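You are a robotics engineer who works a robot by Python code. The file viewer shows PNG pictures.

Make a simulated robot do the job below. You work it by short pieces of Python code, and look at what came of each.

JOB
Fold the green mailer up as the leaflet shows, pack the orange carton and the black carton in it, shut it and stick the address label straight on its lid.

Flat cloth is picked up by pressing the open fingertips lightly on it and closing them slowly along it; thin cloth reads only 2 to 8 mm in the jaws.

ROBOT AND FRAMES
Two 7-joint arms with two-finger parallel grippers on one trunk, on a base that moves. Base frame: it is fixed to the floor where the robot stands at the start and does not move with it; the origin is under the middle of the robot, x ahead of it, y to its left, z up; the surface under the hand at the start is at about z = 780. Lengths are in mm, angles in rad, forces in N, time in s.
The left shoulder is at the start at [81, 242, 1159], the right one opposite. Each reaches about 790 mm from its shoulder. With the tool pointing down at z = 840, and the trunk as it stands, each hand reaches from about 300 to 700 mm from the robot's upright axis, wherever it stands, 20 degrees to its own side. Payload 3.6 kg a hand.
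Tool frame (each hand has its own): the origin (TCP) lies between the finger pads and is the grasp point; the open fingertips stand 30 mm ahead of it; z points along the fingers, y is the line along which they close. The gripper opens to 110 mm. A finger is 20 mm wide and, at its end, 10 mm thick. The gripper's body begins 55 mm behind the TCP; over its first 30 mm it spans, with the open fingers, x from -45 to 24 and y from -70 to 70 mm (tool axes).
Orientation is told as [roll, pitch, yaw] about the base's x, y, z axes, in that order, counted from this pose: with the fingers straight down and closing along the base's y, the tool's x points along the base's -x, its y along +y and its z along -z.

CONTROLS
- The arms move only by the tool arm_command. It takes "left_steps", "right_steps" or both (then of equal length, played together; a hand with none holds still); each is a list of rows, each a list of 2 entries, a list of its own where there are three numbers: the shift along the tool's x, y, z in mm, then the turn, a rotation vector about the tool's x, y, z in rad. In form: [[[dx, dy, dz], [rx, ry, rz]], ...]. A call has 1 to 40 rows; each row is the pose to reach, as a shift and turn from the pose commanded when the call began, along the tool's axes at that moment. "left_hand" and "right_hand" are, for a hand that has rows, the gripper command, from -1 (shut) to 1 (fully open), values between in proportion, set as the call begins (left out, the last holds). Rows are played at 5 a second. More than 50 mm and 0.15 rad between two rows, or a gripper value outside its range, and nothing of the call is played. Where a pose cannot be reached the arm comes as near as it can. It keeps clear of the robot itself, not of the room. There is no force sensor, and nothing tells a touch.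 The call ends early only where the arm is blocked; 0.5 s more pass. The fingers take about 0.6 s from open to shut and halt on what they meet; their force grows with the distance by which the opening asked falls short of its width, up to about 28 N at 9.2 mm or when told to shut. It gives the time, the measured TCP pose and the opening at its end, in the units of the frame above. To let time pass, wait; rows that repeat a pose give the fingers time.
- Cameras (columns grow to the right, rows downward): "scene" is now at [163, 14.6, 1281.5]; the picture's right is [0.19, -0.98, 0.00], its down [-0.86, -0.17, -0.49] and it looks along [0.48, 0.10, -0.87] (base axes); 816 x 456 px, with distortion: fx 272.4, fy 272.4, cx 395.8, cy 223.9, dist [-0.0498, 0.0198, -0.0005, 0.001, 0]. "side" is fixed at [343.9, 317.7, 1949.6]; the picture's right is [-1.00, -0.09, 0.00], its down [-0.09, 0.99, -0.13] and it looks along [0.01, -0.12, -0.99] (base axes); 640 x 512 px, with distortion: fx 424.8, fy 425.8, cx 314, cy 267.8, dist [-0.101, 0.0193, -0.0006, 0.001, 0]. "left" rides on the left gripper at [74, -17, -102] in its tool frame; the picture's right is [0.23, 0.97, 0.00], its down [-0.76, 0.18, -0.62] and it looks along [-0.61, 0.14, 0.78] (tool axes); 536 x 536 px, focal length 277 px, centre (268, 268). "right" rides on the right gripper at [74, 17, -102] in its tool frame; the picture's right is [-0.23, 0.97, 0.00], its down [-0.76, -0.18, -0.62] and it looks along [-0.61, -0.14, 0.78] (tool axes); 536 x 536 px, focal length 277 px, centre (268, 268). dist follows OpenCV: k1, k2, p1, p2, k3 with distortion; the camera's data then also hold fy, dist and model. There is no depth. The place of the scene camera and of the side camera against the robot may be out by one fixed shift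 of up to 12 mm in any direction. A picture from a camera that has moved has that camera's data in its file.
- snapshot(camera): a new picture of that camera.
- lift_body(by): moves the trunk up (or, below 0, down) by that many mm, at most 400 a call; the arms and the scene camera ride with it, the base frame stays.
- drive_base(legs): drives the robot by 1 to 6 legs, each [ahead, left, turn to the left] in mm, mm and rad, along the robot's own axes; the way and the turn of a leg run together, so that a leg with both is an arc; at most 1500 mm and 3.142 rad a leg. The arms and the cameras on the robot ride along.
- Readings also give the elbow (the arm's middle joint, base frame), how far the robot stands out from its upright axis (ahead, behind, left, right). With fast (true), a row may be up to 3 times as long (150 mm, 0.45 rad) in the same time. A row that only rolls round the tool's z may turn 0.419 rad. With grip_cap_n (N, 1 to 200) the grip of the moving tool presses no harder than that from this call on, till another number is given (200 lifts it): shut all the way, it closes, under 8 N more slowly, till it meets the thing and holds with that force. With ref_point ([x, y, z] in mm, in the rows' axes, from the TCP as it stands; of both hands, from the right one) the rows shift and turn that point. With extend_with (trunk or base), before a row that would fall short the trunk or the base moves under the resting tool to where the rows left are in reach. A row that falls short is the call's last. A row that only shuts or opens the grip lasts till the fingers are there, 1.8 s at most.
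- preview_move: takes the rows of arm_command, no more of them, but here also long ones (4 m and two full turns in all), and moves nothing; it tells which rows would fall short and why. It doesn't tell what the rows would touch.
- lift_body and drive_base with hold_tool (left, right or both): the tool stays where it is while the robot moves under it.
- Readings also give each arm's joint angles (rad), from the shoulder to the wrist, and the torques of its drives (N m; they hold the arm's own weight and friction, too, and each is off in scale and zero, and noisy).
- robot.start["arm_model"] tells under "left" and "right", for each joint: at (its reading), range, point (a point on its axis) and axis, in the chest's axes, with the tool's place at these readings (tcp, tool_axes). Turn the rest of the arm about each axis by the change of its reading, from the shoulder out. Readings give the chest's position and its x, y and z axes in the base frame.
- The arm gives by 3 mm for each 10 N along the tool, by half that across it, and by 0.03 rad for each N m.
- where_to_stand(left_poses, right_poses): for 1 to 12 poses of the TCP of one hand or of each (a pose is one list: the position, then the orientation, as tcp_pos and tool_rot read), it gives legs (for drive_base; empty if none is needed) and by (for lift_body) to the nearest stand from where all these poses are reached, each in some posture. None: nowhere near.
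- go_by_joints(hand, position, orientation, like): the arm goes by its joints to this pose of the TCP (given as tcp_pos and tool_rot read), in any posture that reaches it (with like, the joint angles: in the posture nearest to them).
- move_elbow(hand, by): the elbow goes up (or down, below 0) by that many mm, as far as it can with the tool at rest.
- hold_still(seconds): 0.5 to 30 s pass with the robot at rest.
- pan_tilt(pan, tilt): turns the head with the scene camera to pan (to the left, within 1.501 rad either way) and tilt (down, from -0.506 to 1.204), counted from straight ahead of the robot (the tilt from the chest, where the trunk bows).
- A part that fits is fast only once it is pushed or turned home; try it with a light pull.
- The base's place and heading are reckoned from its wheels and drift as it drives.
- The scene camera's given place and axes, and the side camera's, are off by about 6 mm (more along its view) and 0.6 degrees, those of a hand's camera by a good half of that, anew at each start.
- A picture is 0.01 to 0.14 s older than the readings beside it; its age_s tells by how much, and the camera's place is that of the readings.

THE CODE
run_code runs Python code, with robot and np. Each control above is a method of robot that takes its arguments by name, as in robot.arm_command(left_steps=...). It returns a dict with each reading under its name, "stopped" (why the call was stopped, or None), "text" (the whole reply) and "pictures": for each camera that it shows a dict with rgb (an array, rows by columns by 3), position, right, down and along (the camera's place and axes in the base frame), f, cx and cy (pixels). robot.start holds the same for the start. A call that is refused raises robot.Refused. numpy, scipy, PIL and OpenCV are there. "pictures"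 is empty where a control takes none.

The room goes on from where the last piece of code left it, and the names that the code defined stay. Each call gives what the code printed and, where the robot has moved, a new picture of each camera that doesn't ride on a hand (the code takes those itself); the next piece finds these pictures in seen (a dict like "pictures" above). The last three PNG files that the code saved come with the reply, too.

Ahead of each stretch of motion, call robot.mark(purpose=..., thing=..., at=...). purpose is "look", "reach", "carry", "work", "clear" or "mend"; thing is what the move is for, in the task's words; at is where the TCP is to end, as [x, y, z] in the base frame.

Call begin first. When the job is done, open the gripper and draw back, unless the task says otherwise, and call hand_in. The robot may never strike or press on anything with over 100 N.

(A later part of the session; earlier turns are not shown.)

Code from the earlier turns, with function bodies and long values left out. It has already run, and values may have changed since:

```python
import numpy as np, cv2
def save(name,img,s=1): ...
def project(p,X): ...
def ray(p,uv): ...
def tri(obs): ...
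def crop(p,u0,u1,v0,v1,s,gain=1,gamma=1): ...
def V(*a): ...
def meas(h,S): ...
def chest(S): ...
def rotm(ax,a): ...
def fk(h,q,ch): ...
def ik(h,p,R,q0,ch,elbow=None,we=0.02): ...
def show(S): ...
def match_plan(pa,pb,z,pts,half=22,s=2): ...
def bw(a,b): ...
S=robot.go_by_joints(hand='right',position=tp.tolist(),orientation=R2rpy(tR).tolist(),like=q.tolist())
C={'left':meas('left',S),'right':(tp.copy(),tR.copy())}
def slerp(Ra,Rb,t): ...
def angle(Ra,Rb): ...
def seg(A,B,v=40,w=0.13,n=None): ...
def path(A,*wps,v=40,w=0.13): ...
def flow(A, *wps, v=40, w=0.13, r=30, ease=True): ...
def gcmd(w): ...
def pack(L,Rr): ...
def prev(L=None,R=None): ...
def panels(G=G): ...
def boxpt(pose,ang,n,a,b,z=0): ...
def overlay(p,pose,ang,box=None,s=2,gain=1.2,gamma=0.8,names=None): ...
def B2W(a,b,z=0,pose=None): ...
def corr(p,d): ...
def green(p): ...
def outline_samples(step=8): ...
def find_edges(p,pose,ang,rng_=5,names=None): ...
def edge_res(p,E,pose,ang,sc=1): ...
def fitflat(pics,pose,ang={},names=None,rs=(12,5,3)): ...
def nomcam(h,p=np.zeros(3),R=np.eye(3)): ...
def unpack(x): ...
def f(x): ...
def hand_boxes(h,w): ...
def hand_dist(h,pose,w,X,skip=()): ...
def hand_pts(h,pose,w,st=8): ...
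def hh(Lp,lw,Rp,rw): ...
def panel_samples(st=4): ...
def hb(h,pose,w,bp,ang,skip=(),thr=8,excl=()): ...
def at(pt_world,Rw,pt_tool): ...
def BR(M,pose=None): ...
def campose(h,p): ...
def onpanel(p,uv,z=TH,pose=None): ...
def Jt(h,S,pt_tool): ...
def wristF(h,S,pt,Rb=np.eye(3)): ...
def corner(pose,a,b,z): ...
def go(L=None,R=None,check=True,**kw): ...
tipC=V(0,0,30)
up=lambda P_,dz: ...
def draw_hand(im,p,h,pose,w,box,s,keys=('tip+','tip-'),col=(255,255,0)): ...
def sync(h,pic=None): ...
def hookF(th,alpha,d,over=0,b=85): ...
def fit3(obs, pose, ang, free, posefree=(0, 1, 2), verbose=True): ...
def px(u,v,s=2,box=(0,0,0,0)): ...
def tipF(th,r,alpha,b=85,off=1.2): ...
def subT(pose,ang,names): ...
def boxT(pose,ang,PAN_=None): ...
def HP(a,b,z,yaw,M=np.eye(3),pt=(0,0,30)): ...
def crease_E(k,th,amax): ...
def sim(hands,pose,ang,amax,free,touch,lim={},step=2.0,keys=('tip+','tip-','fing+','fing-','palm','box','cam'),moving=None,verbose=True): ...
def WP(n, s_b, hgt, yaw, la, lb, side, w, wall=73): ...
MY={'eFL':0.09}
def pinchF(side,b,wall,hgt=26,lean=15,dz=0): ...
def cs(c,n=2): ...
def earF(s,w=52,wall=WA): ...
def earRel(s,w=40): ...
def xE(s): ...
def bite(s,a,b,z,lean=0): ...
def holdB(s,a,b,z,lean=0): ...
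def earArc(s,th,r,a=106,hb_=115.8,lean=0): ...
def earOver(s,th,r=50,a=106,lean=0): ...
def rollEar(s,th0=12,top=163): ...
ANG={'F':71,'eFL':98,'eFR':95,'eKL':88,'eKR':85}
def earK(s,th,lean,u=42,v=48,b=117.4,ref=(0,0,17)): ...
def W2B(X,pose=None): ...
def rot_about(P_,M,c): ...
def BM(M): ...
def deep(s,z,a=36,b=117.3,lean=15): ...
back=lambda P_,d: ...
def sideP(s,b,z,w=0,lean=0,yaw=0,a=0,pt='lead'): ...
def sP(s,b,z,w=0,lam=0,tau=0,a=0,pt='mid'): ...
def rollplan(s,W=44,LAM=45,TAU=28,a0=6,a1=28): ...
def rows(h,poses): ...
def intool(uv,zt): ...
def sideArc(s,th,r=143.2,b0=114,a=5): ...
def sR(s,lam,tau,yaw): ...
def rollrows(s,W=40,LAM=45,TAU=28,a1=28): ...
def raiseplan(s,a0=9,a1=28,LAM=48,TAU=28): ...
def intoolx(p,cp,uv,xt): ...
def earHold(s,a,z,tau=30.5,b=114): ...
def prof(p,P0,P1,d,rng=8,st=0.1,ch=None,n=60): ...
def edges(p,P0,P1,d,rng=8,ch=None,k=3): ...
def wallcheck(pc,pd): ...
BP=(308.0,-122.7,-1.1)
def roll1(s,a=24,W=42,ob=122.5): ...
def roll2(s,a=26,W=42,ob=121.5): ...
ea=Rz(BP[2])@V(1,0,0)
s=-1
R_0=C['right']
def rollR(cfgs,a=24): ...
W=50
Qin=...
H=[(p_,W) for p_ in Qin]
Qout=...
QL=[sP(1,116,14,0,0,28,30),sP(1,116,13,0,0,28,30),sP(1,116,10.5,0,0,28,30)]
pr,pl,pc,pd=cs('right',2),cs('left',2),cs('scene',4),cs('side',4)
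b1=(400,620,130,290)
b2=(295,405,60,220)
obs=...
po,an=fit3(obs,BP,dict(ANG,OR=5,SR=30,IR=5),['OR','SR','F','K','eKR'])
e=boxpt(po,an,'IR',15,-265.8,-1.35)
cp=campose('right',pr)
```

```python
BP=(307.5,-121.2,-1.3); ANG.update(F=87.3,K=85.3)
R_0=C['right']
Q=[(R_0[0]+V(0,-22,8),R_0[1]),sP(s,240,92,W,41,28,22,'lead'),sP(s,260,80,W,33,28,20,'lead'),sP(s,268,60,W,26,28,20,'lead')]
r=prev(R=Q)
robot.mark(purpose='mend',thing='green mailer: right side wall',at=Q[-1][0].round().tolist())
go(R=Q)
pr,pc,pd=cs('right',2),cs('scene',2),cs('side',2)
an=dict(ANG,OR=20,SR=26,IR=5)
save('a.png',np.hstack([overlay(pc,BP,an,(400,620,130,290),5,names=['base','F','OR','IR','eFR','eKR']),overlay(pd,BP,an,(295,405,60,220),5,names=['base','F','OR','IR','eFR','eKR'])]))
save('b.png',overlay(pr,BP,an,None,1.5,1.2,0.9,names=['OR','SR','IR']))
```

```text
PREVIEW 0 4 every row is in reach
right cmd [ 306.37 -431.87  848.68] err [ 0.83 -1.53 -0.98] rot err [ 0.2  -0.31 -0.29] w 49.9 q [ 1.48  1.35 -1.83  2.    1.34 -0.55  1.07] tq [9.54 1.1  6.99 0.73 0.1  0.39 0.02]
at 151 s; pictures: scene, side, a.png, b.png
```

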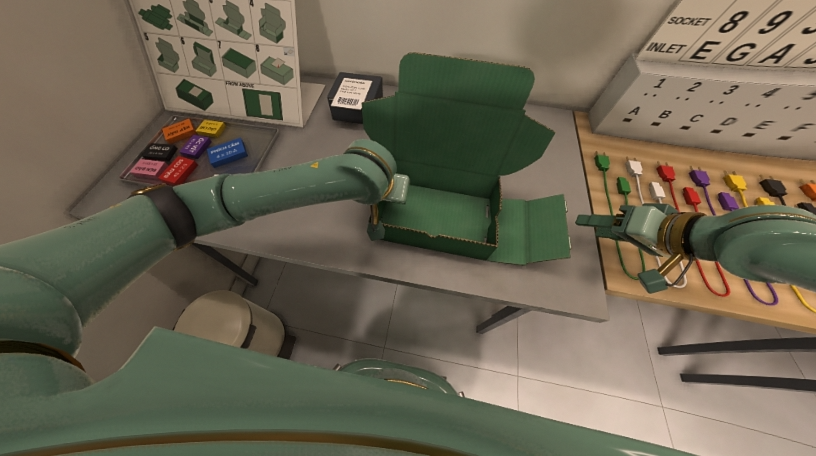

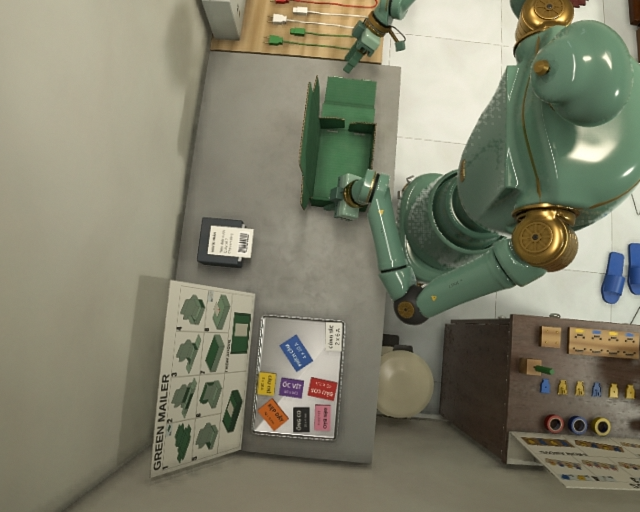

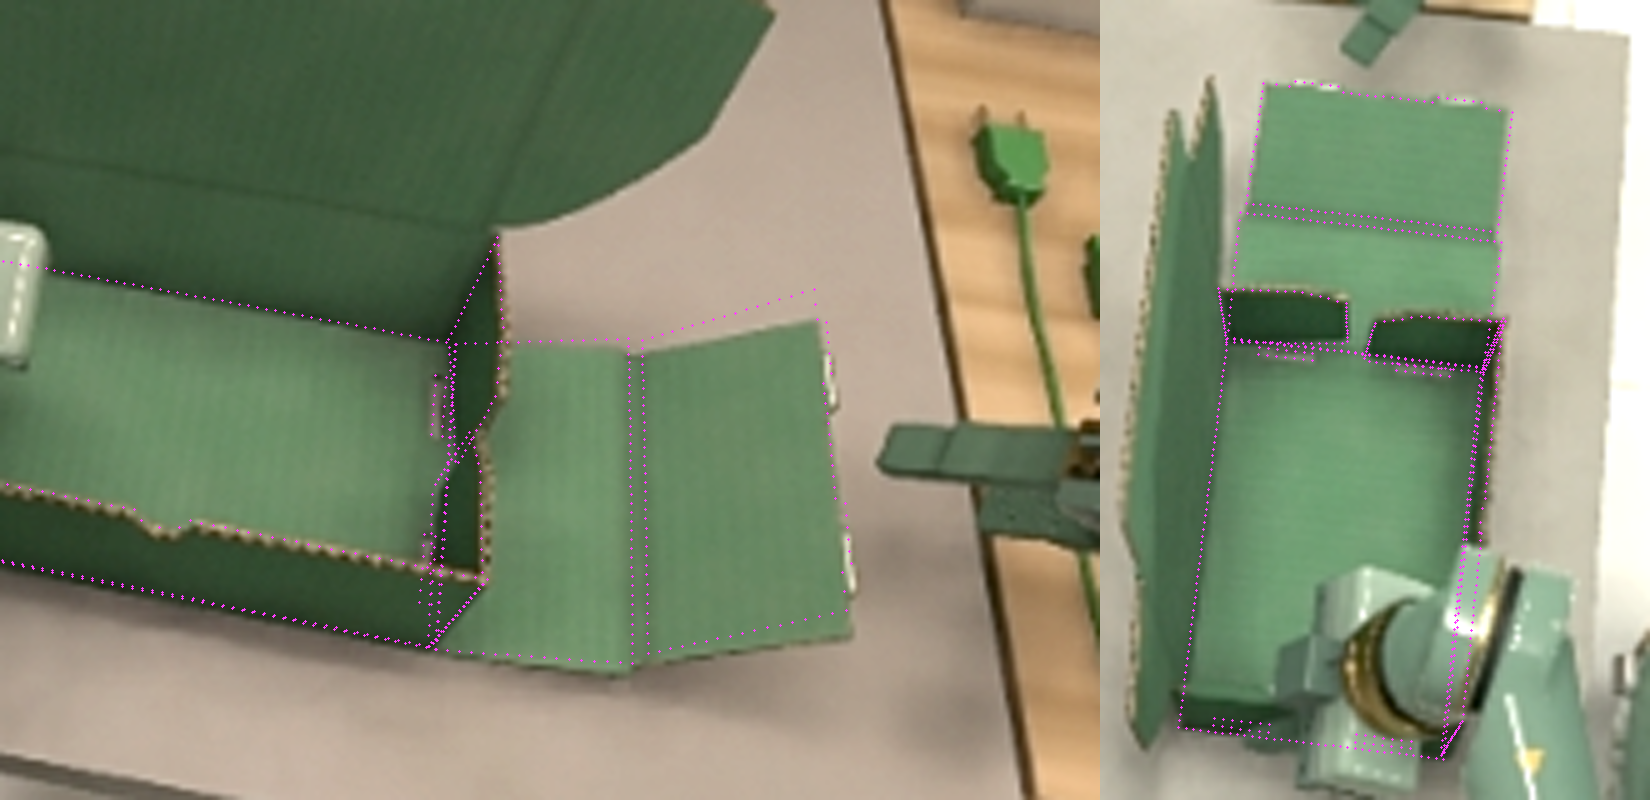

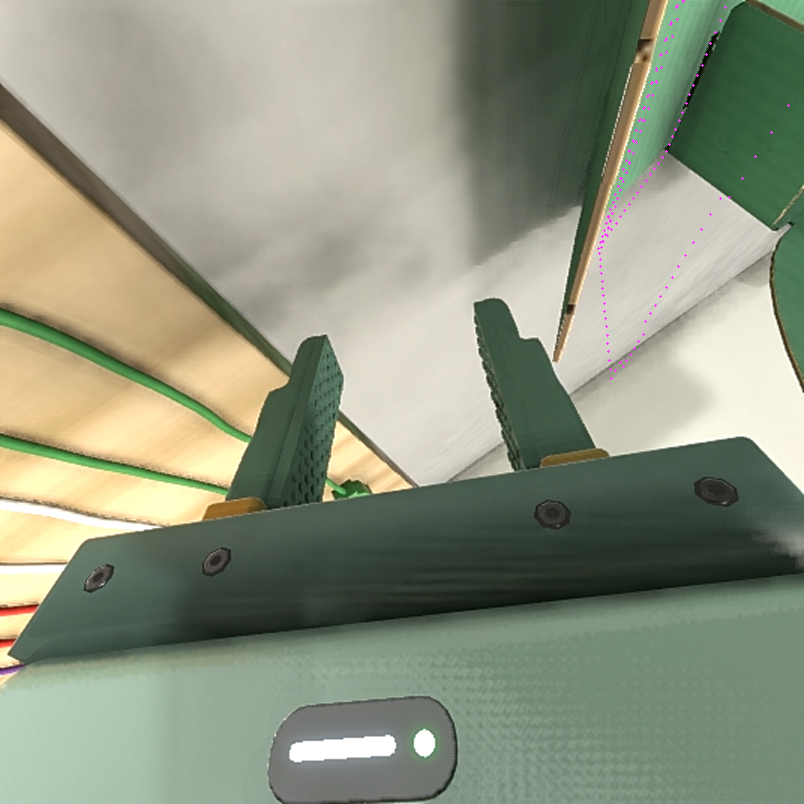

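```python
ANG.update(OR=13,SR=24,IR=4)
Qa=[sP(s,248,50,W,27,28,22,'lead'),sP(s,233,53,W,30,28,23,'lead'),sP(s,219,69,W,38,28,24,'lead')]
Qb=rollR([((30,34,5),46,44),((42,41,6),53,43),((55,47,7),56,43),((68,53,7),53,43),((77,59,9),46,43),((83,66,12),38,42),((86,73,15),30,41),((87,80,20),22,40)])
for p_ in Qa: print(hand_pts('right',p_,W)[:,2].min()-780,hb('right',p_,W,BP,ANG,thr=8))
Q=Qa+Qb
print([round(np.linalg.norm(a[0]-b[0])) for a,b in zip([C['right']]+Q[:-1],Q)])
MY0=dict(MY); 
H=[(p_,W) for p_ in Q]
out,am=sim2({'right':H},BP,dict(ANG),{'OR':27,'SR':52,'IR':10},['OR','SR','IR'],['OR','SR','IR'],lim={'OR':(0,100),'SR':(0,110),'IR':(0,120)},step=1.0)
r=prev(R=Q)
```

```text
(30, 34, 5) 46 pad [  24. -208.   78.] opad [  24. -243.   42.] [('IR', 'tip+', -0.8)]
(42, 41, 6) 53 pad [  24. -183.   95.] opad [  24. -213.   55.] [('IR', 'tip+', -0.1)]
(55, 47, 7) 56 pad [  24. -153.  105.] opad [  24. -181.   63.] [('IR', 'tip+', 0.1)]
(68, 53, 7) 53 pad [  24. -124.  106.] opad [  24. -154.   66.] [('OR', 'tip-', 5.6), ('SR', 'tip-', 6.0), ('IR', 'tip+', 0.3)]
(77, 59, 9) 46 pad [  24. -104.  101.] opad [  24. -139.   65.] [('OR', 'tip-', 2.1), ('SR', 'tip-', 6.2), ('IR', 'tip+', 0.4)]
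(83, 66, 12) 38 pad [ 24. -91.  92.] opad [  24. -131.   61.] [('OR', 'tip-', 1.5), ('SR', 'tip-', 8.3), ('IR', 'tip+', 0.4)]
(86, 73, 15) 30 pad [ 24. -85.  84.] opad [  24. -129.   59.] [('OR', 'tip-', 3.2), ('IR', 'tip+', 0.4)]
(87, 80, 20) 22 pad [ 24. -84.  76.] opad [  24. -130.   57.] [('OR', 'tip-', 6.5), ('IR', 'tip+', 0.6)]
14.49163326433984 [('IR', 'fing+', 8.0)]
14.43425700273042 [('IR', 'tip+', -5.2)]
22.819871802651164 [('IR', 'tip+', 7.6)]
[23, 15, 17, 21, 28, 31, 29, 20, 14, 8, 5]
1 {'OR': 13, 'SR': 27, 'IR': 7} []
2 {'OR': 19, 'SR': 30, 'IR': 8} [('IR', 'r:tip+', 0.2, [14.0, -241.0])]
3 {'OR': 27, 'SR': 34, 'IR': 14} [('IR', 'r:tip+', 0.3, [14.0, -241.0])]
4 {'OR': 35, 'SR': 40, 'IR': 22} [('IR', 'r:tip+', 0.5, [14.0, -249.0])]
5 {'OR': 42, 'SR': 44, 'IR': 32} [('IR', 'r:tip+', 0.6, [14.0, -256.0])]
6 {'OR': 63, 'SR': 40, 'IR': 31} [('OR', 'r:tip-', 0.4, [16.0, -187.0]), ('IR', 'r:tip+', 0.5, [14.0, -239.0])]
7 {'OR': 75, 'SR': 42, 'IR': 32} [('OR', 'r:tip-', 0.6, [16.0, -182.0]), ('IR', 'r:tip+', 0.7, [14.0, -236.0])]
8 {'OR': 81, 'SR': 46, 'IR': 37} [('OR', 'r:tip-', 1.5, [16.0, -175.0]), ('IR', 'r:tip+', 0.9, [14.0, -236.0])]
9 {'OR': 83, 'SR': 51, 'IR': 44} [('OR', 'r:tip-', 0.6, [16.0, -172.0]), ('IR', 'r:tip+', 1.0, [14.0, -236.0])]
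10 {'OR': 80, 'SR': 55, 'IR': 52} [('OR', 'r:tip-', 0.1, [16.0, -172.0]), ('IR', 'r:tip+', 1.3, [14.0, -241.0])]
PREVIEW 0 11 every row is in reach
at 151 s; pictures: scene, side
```

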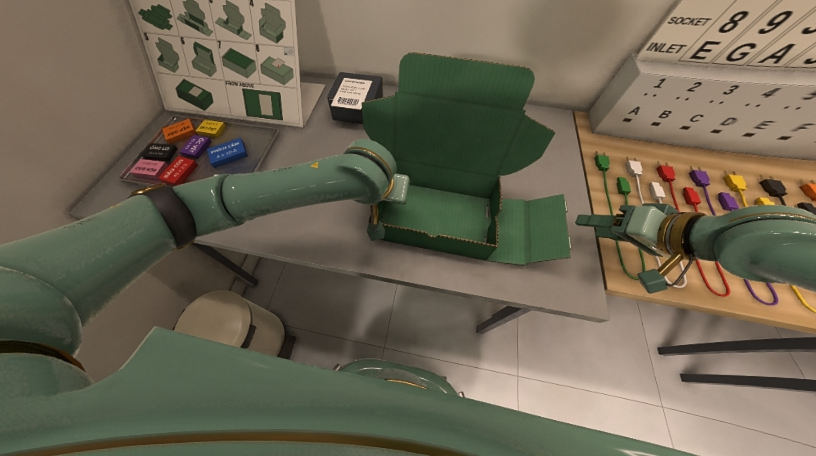

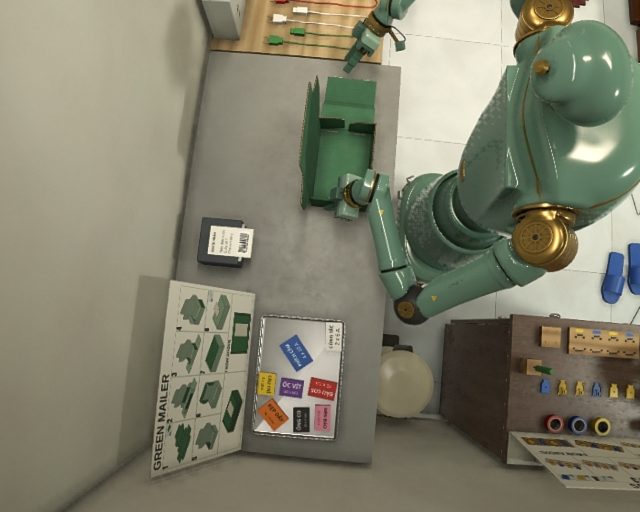

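```python
Qb=rollR([((30,34,5),44,42),((42,41,6),48,39),((55,47,7),49,37),((68,53,7),49,38),((77,59,9),45,40),((83,66,12),38,41),((86,73,15),30,41),((88,80,20),22,41)])
Q=Qa+Qb
robot.mark(purpose='work',thing='green mailer: right side wall',at=Q[-1][0].round().tolist())
go(R=Q)
print(meas('left',S)[0]-C['left'][0],W2B(meas('right',S)[0]+meas('right',S)[1]@V(0,-25,30)))
pr,pc,pd=cs('right',2),cs('scene',4),cs('side',4)
an=dict(ANG,OR=88,SR=80,IR=20)
save('a.png',np.hstack([overlay(pc,BP,an,(440,550,150,270),8,1.4,0.75,names=['base','F','OR','IR']),overlay(pd,BP,an,(295,395,90,210),8,names=['base','F','OR','IR'])]))
save('b.png',overlay(pr,BP,an,None,2,names=['OR','SR','IR','WR']))
```

```text
(30, 34, 5) 44 pad [  24. -207.   76.] opad [  24. -243.   42.] [('IR', 'tip+', -0.9)]
(42, 41, 6) 48 pad [  24. -183.   91.] opad [  24. -217.   54.] [('IR', 'tip+', -0.4)]
(55, 47, 7) 49 pad [  24. -156.  100.] opad [  24. -188.   62.] [('IR', 'tip+', 0.0)]
(68, 53, 7) 49 pad [  24. -127.  102.] opad [  24. -160.   64.] [('IR', 'tip+', 0.2)]
(77, 59, 9) 45 pad [  24. -106.   99.] opad [  24. -142.   64.] [('OR', 'tip-', 5.2), ('IR', 'tip+', 0.5)]
(83, 66, 12) 38 pad [ 24. -92.  92.] opad [  24. -132.   61.] [('OR', 'tip-', 2.4), ('IR', 'tip+', 0.4)]
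(86, 73, 15) 30 pad [ 24. -85.  84.] opad [  24. -129.   59.] [('OR', 'tip-', 3.2), ('IR', 'tip+', 0.4)]
(88, 80, 20) 22 pad [ 24. -82.  75.] opad [  24. -128.   56.] [('OR', 'tip-', 5.2), ('IR', 'tip+', 0.4)]
right cmd [ 314.83 -236.34  870.24] err [ 1.67 -1.86  1.06] rot err [ 0.35 -0.53 -0.22] w 50.1 q [ 1.39  0.83 -1.63  2.13  1.03 -1.17  1.95] tq [10.89  0.18  5.59  1.03 -0.13 -0.03  0.01]
[0.16 0.53 1.71] [  25.99 -129.86   57.42]
at 153 s; pictures: scene, side, a.png, b.png
```

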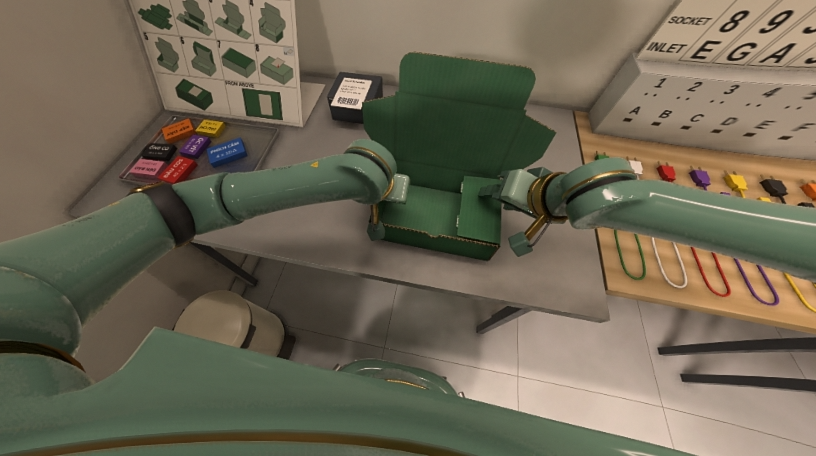

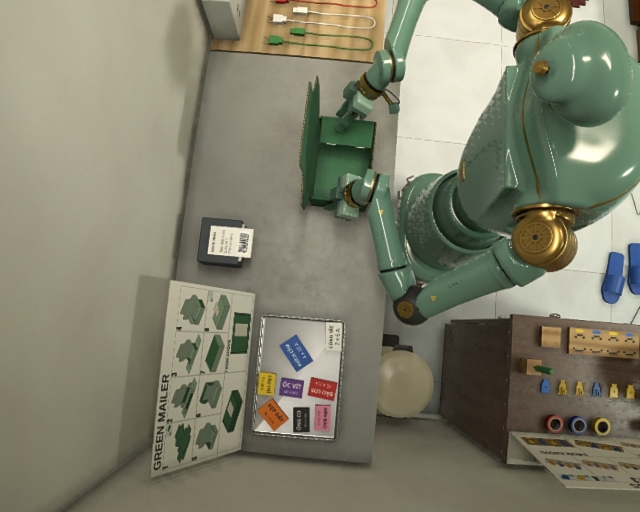

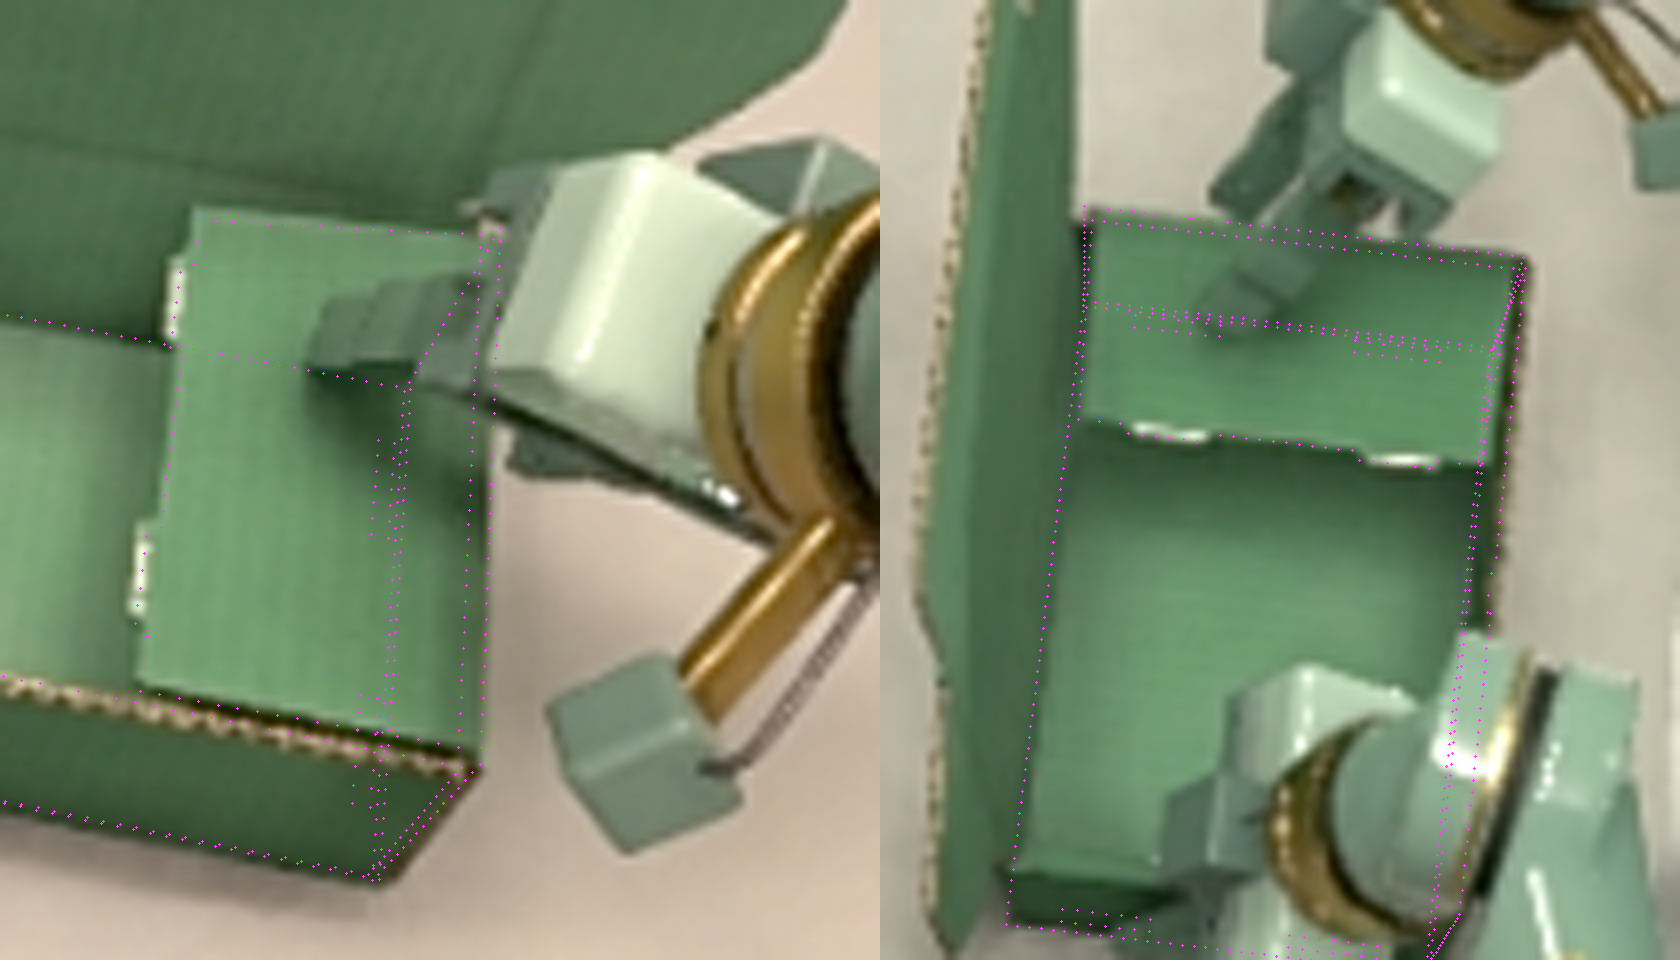

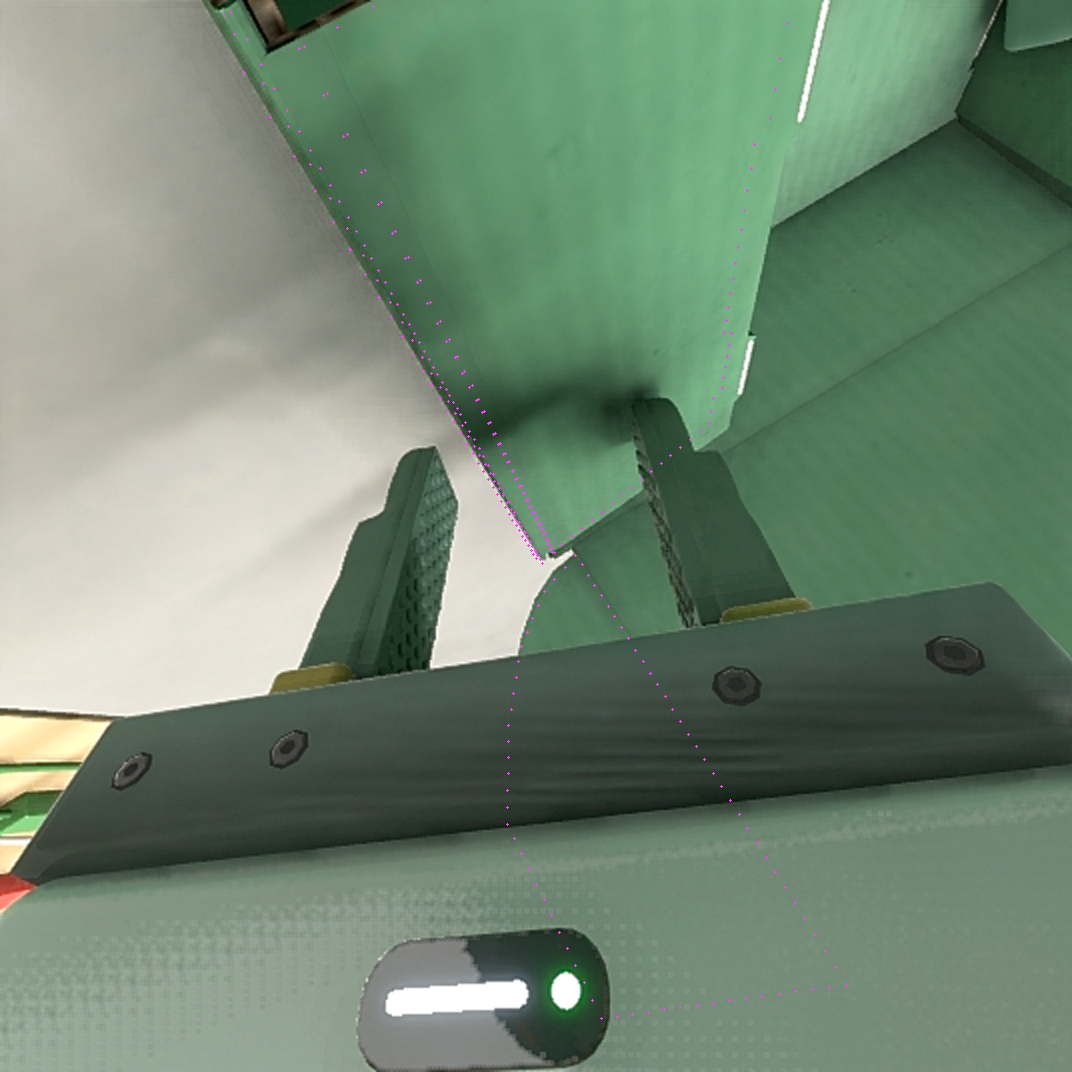

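```python
C['right']=(C['right'][0]+V(1.2,-1.4,0.5),C['right'][1])
Q=[sP(s,124,53,42,16,28,25,'opad'),sP(s,123,48,42,8,28,27,'opad'),sP(s,122.5,41,42,1,28,29,'opad'),sP(s,124,33,42,0,28,30,'opad'),sP(s,128,27,42,0,28,30,'opad')]
robot.mark(purpose='work',thing='green mailer: right inner wall',at=Q[-1][0].round().tolist())
go(R=Q,rw=42)
e=meas('right',S)[0]-C['right'][0]; pr0=cs('right',1)
if np.linalg.norm(e)<4.5:
    go(R=[sP(s,113,27,0,0,28,30)],rw=24)
    go(R=[sP(s,115.3,28,0,0,28,30)]*2,rw=0,grip_cap_n=200)
print(meas('left',S)[0]-C['left'][0],W2B(meas('right',S)[0]+meas('right',S)[1]@tipC))
pr=cs('right',2)
save('b.png',np.hstack([crop(pr0,30,400,0,370,2.5,1.5,0.7),crop(pr,30,400,0,370,2.5,1.5,0.7)]))
```

```text
right cmd [ 320.98 -228.53  833.49] err [-0.88  0.13 -0.79] rot err [ 0.25  0.03 -0.06] w 42.6 q [ 1.45  0.57 -1.78  1.98  1.17 -1.59  2.08] tq [12.87  0.66  6.61  0.27 -0.41 -0.48 -0.01]
right cmd [ 320.85 -234.53  833.49] err [ 0.45  1.43 -1.49] rot err [0.   0.04 0.04] w 25.3 q [ 1.45  0.59 -1.78  1.98  1.16 -1.58  2.08] tq [13.61  2.63  5.66  0.04 -0.46 -1.22  0.01]
right cmd [ 320.8  -236.83  834.49] err [-0.2  -0.57 -0.89] rot err [ 0.5  -0.2   0.02] w 8.9 q [ 1.45  0.61 -1.77  2.    1.16 -1.57  2.07] tq [12.56 -2.54  6.33  1.47 -0.17  0.64  0.19]
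[-1.44 -0.37  1.51] [  29.91 -115.63   27.16]
at 156 s; pictures: scene, side, b.png
```

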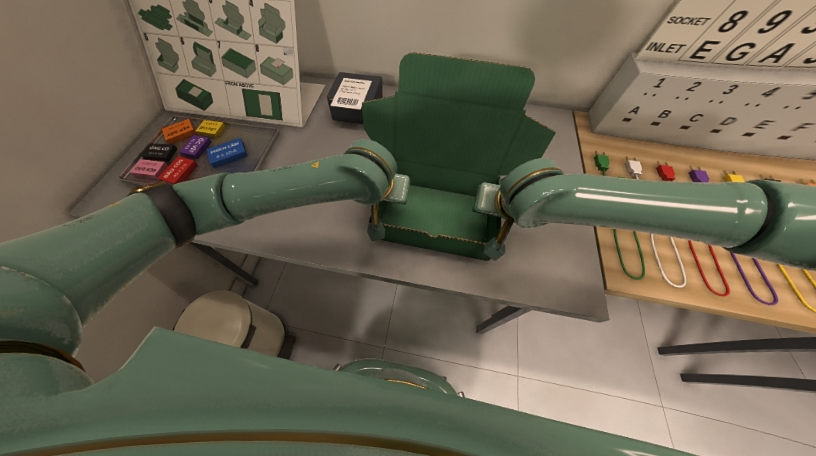

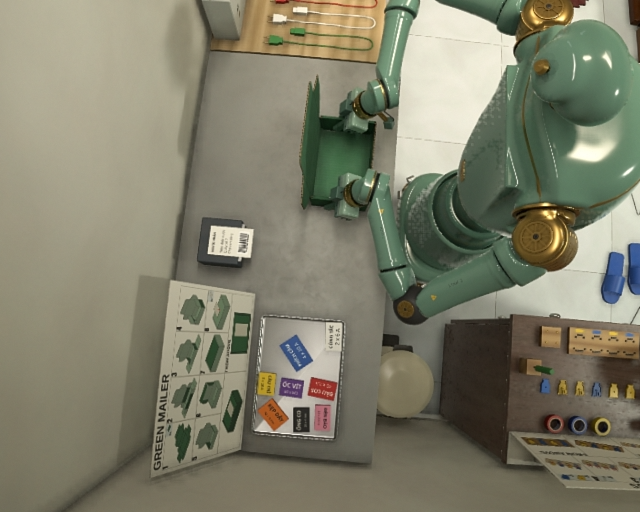

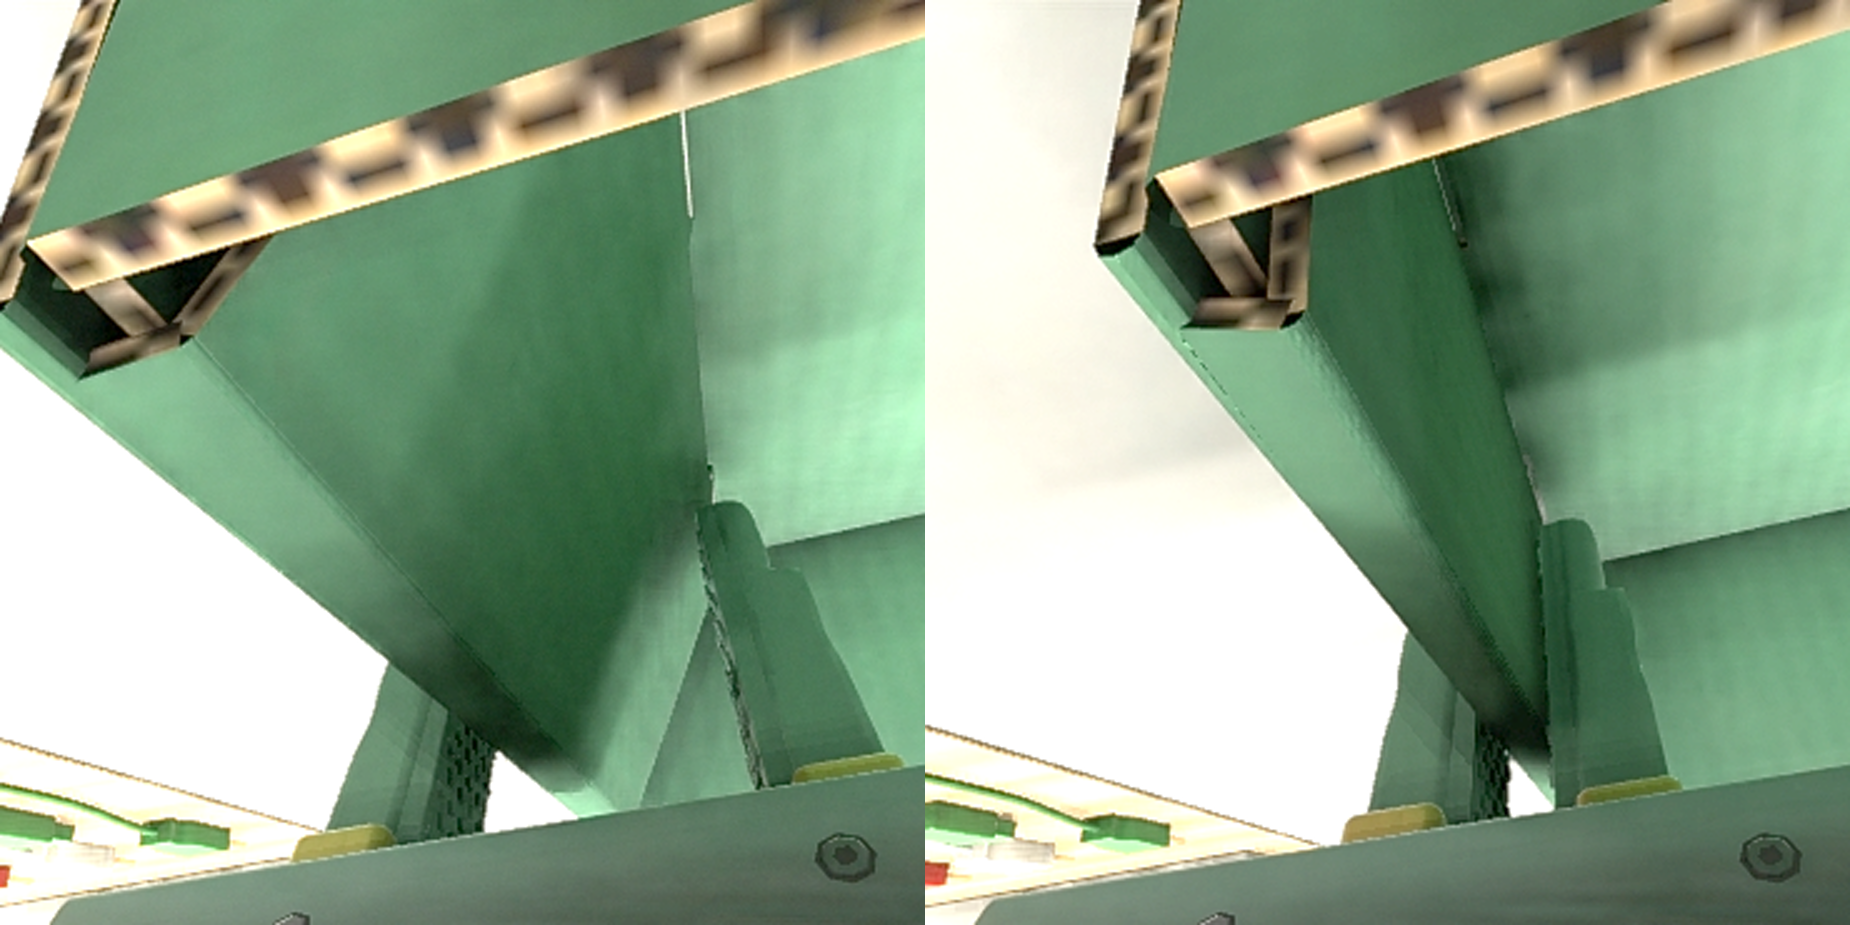

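```python
Q=[sP(s,115.5,z_,0,0,28,30) for z_ in (19,11,5,1.8,1.8)]
robot.mark(purpose='work',thing='green mailer: right tabs',at=Q[-1][0].round().tolist())
go(R=Q,rw=0,grip_cap_n=7)
go(R=Q[-1:]*2,rw=0,grip_cap_n=200)
m=meas('right',S); print(W2B(m[0]+m[1]@tipC),W2B(m[0]+m[1]@V(24,0,-55)),S['left_width'])
pr0=cs('right',2); pl0=cs('left',2)
save('b.png',np.hstack([crop(pr0,56,336,100,380,3.3,1.5,0.7),crop(pl0,200,480,100,380,3.3,1.5,0.7)]))
```

```text
right cmd [ 320.79 -237.03  808.29] err [-0.39 -0.37  6.31] rot err [-0.04  0.27  0.07] w 9.6 q [ 1.41  0.59 -1.78  1.95  1.11 -1.54  2.05] tq [ 6.36  0.16  1.57 -0.62  0.32  0.53  0.05]
right cmd [ 320.79 -237.03  808.29] err [-0.39 -0.37  6.21] rot err [-0.04  0.27  0.07] w 9.4 q [ 1.41  0.59 -1.78  1.95  1.11 -1.54  2.05] tq [ 6.26 -1.52  1.26  0.04  0.59  0.84  0.09]
[  29.49 -115.88    7.95] [ -31.3  -115.9    72.01] 8.8
at 158 s; pictures: scene, side, b.png
```

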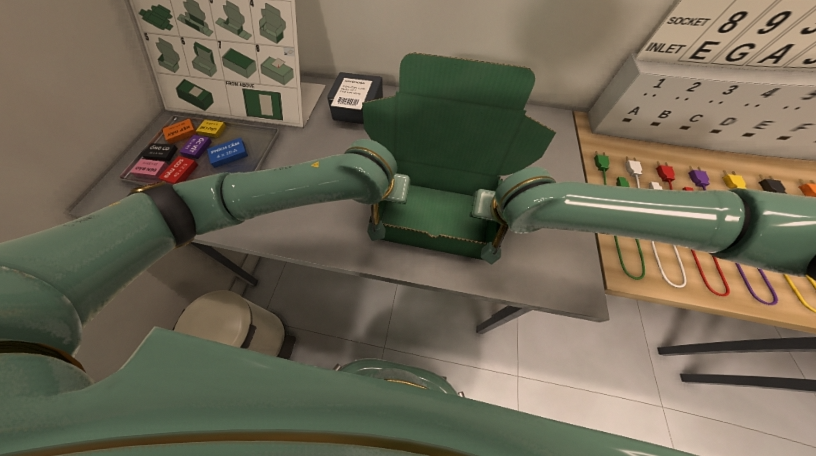

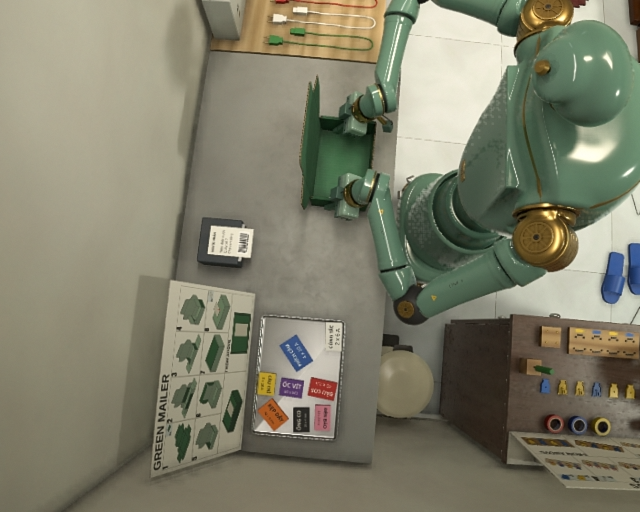

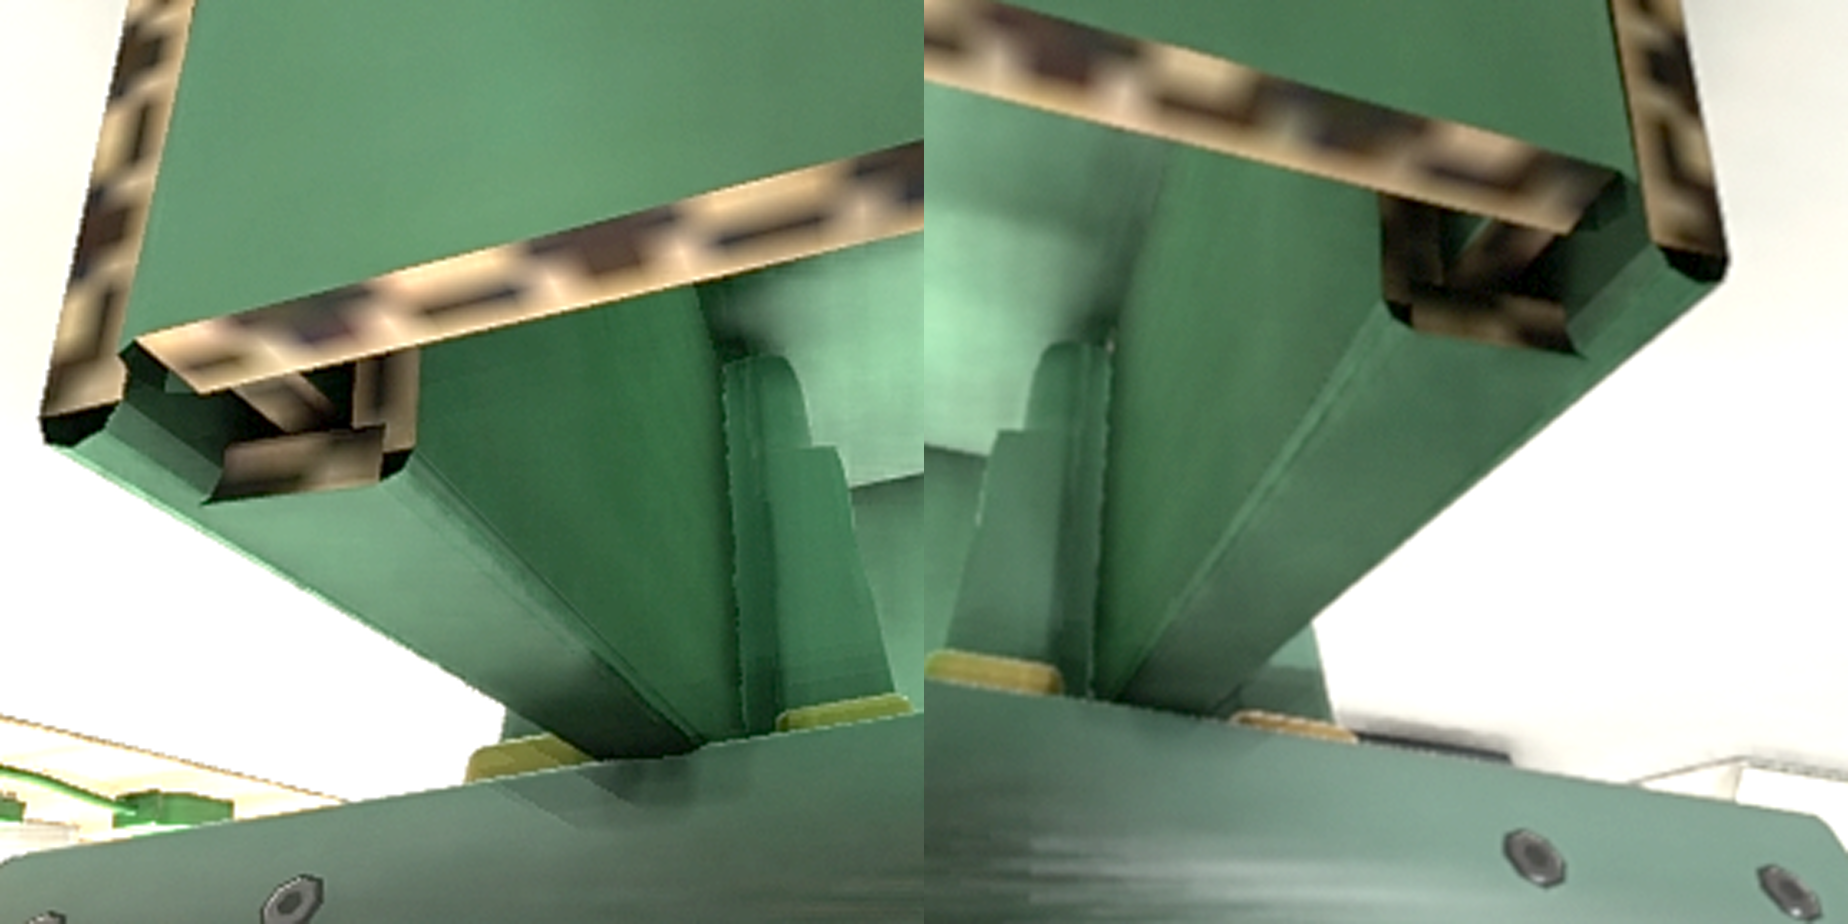

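```python
pc,pd=cs('scene',6),cs('side',6)
save('a.png',np.hstack([crop(pc,115,285,105,195,6,1.4,0.8),crop(pd,245,355,310,445,4,1.1,0.9)]))
save('b.png',np.hstack([crop(pc,315,395,60,130,10,1.3,0.8),crop(pd,190,260,205,275,10,1.1,0.8)]))
save('c.png',crop(pd,145,265,275,480,5,1.0,1.0))
```

```text
at 158 s; pictures: a.png, b.png, c.png
```

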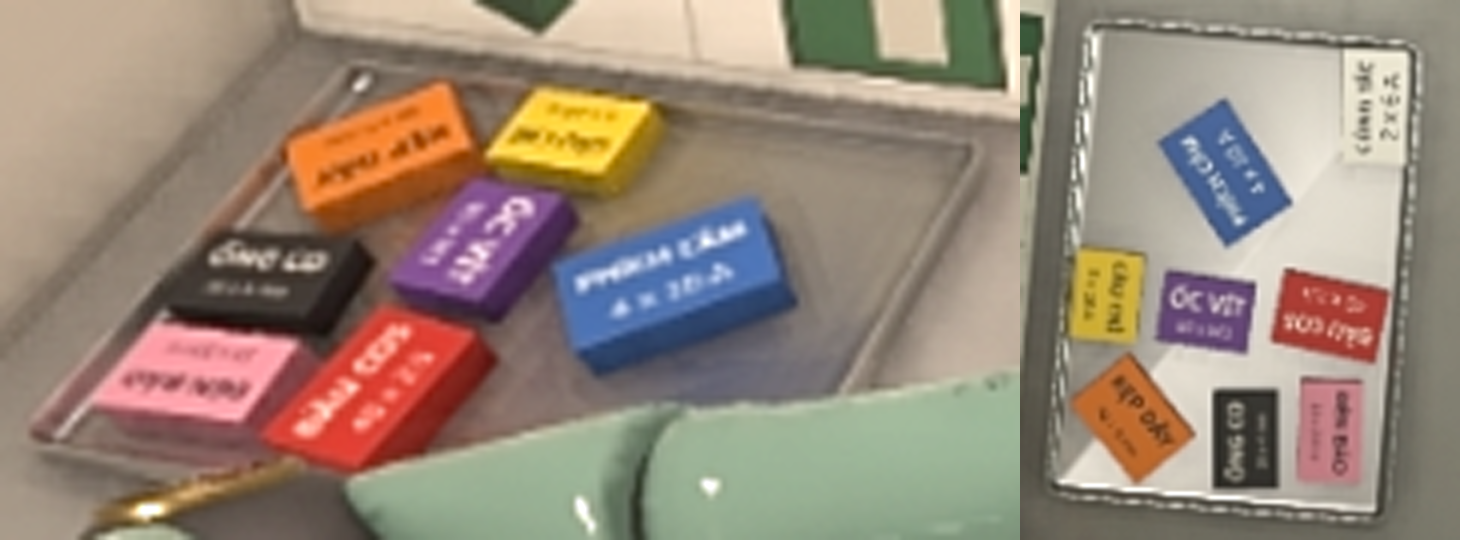

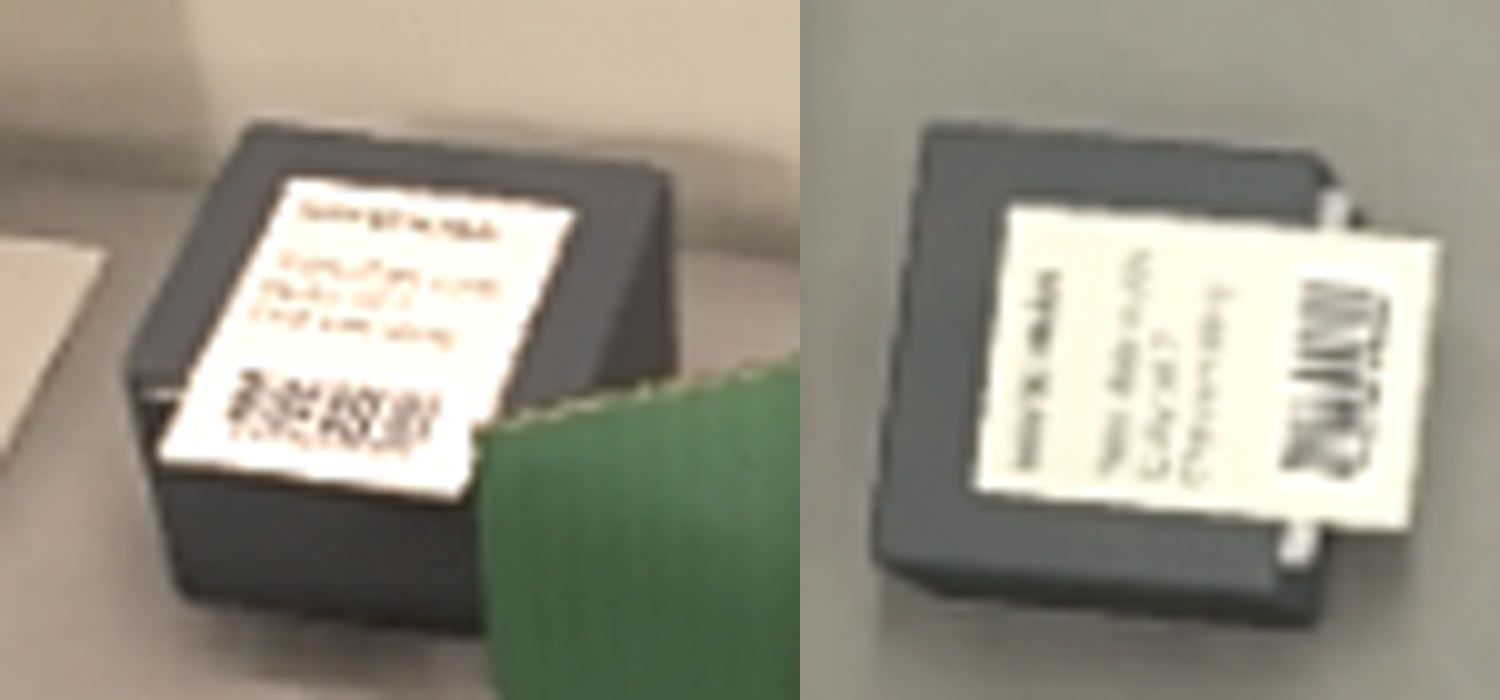

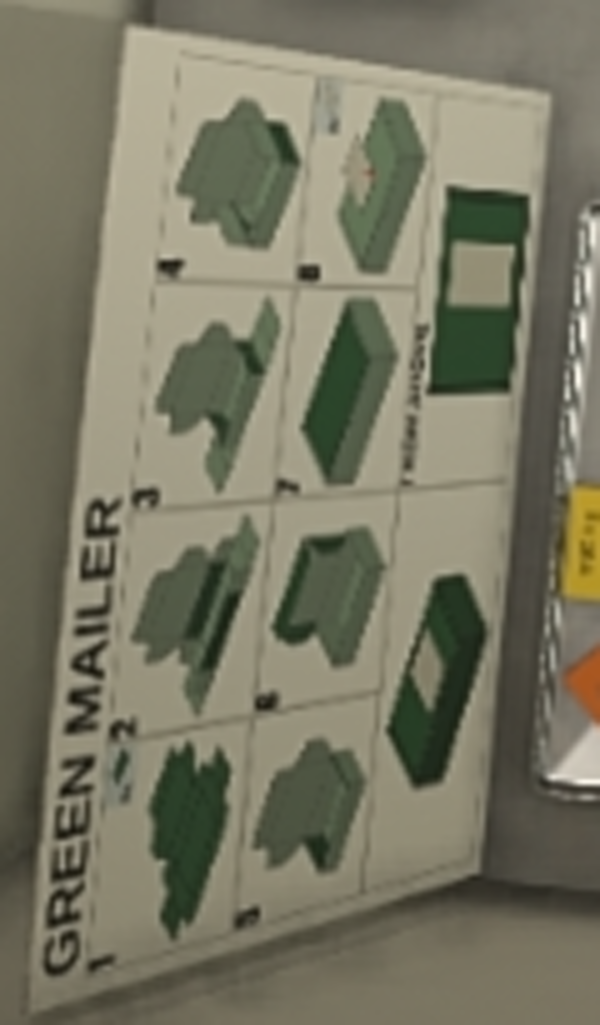

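```python
b3=(145,265,275,480)
cs_=[px(*q,5,b3) for q in [(30,1015),(127,27),(551,94),(480,875)]]  # TL, TR, BR, BL
def undist(p,uv):
    d=ray(p,uv); return np.array([d@p['right'],d@p['down']])/(d@p['along'])
def rect(p,quad,Wd,Hd,ext=0):
    Hm=cv2.getPerspectiveTransform(np.float32([[0,0],[Wd,0],[Wd,Hd],[0,Hd]]),np.float32([undist(p,q)*1000 for q in quad]))
    X,Y=np.meshgrid(np.arange(Wd),np.arange(Hd)); q=np.stack([X,Y,np.ones_like(X)],-1)@Hm.T; q=q[...,:2]/q[...,2:]/1000
    pts=p['position']+1000*(p['along']+q[...,:1]*p['right']+q[...,1:]*p['down']); uv=project(p,pts).astype(np.float32)
    return cv2.remap(np.ascontiguousarray(p['rgb']),uv[...,0],uv[...,1],cv2.INTER_CUBIC)
im=rect(pd,cs_,1320,1100); save('a.png',np.clip(im*1.5,0,255))
save('b.png',crop(pc,140,320,0,135,8,1.2,0.9))
b1=(115,285,105,195); b2=(245,355,310,445)
def T2(uc,ud,bc=b1,sc=6,bd=b2,sd=4,off=1020): 
    X,e=tri([(pc,px(*uc,sc,bc)),(pd,px(ud[0]-off,ud[1],sd,bd))]); return X.round(1),np.round(e,1)
print('orange',T2((447,82),(1131,352)),T2((484,148),(1196,432)),T2((311,212),(1140,485)),T2((283,140),(1072,403)))
print('black',T2((361,236),(1214,389)),T2((319,309),(1278,389)),T2((160,300),(1279,487)),T2((206,231),(1213,487)))
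b4=(315,395,60,130); b5=(190,260,205,275)
print('label',[T2(a,b,b4,10,b5,10,800) for a,b in [((287,180),(975,491)),((578,209),(1008,206)),((458,498),(1441,241)),((160,459),(1408,528))]])
print('disp',[T2(a,b,b4,10,b5,10,800) for a,b in [((248,125),(872,555)),((672,168),(925,124)),((128,365),(1275,590)),((178,598),(1318,625))]])
```

```text
orange (array([435.8, 520.3, 831.9]), array([5.1, 5.1])) (array([414.5, 553.2, 796.3]), array([37.2, 37.2])) (array([420.8, 626.8, 759.1]), array([1.8, 1.8])) (array([442.4, 581.6, 808. ]), array([31.4, 31.4]))
black (array([378.9, 547.2, 796.7]), array([2.1, 2.1])) (array([338. , 542.4, 795.6]), array([3.8, 3.8])) (array([329.6, 606.8, 797.7]), array([1.8, 1.8])) (array([370.8, 612.8, 796.8]), array([0.8, 0.8]))
label [(array([640.3, 170.4, 854.1]), array([0.1, 0.1])), (array([642.1,  92.7, 853.9]), array([1.3, 1.3])), (array([525.4,  92.4, 853.5]), array([0.1, 0.1])), (array([525.8, 168.4, 852.7]), array([0.9, 0.9]))]
disp [(array([666.1, 189.6, 851.7]), array([0., 0.])), (array([667.5,  72.9, 852.4]), array([0.7, 0.7])), (array([558.8, 187.9, 852.9]), array([1., 1.])), (array([559.2, 188.6, 781.3]), array([0.3, 0.3]))]
at 158 s; pictures: a.png, b.png
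```

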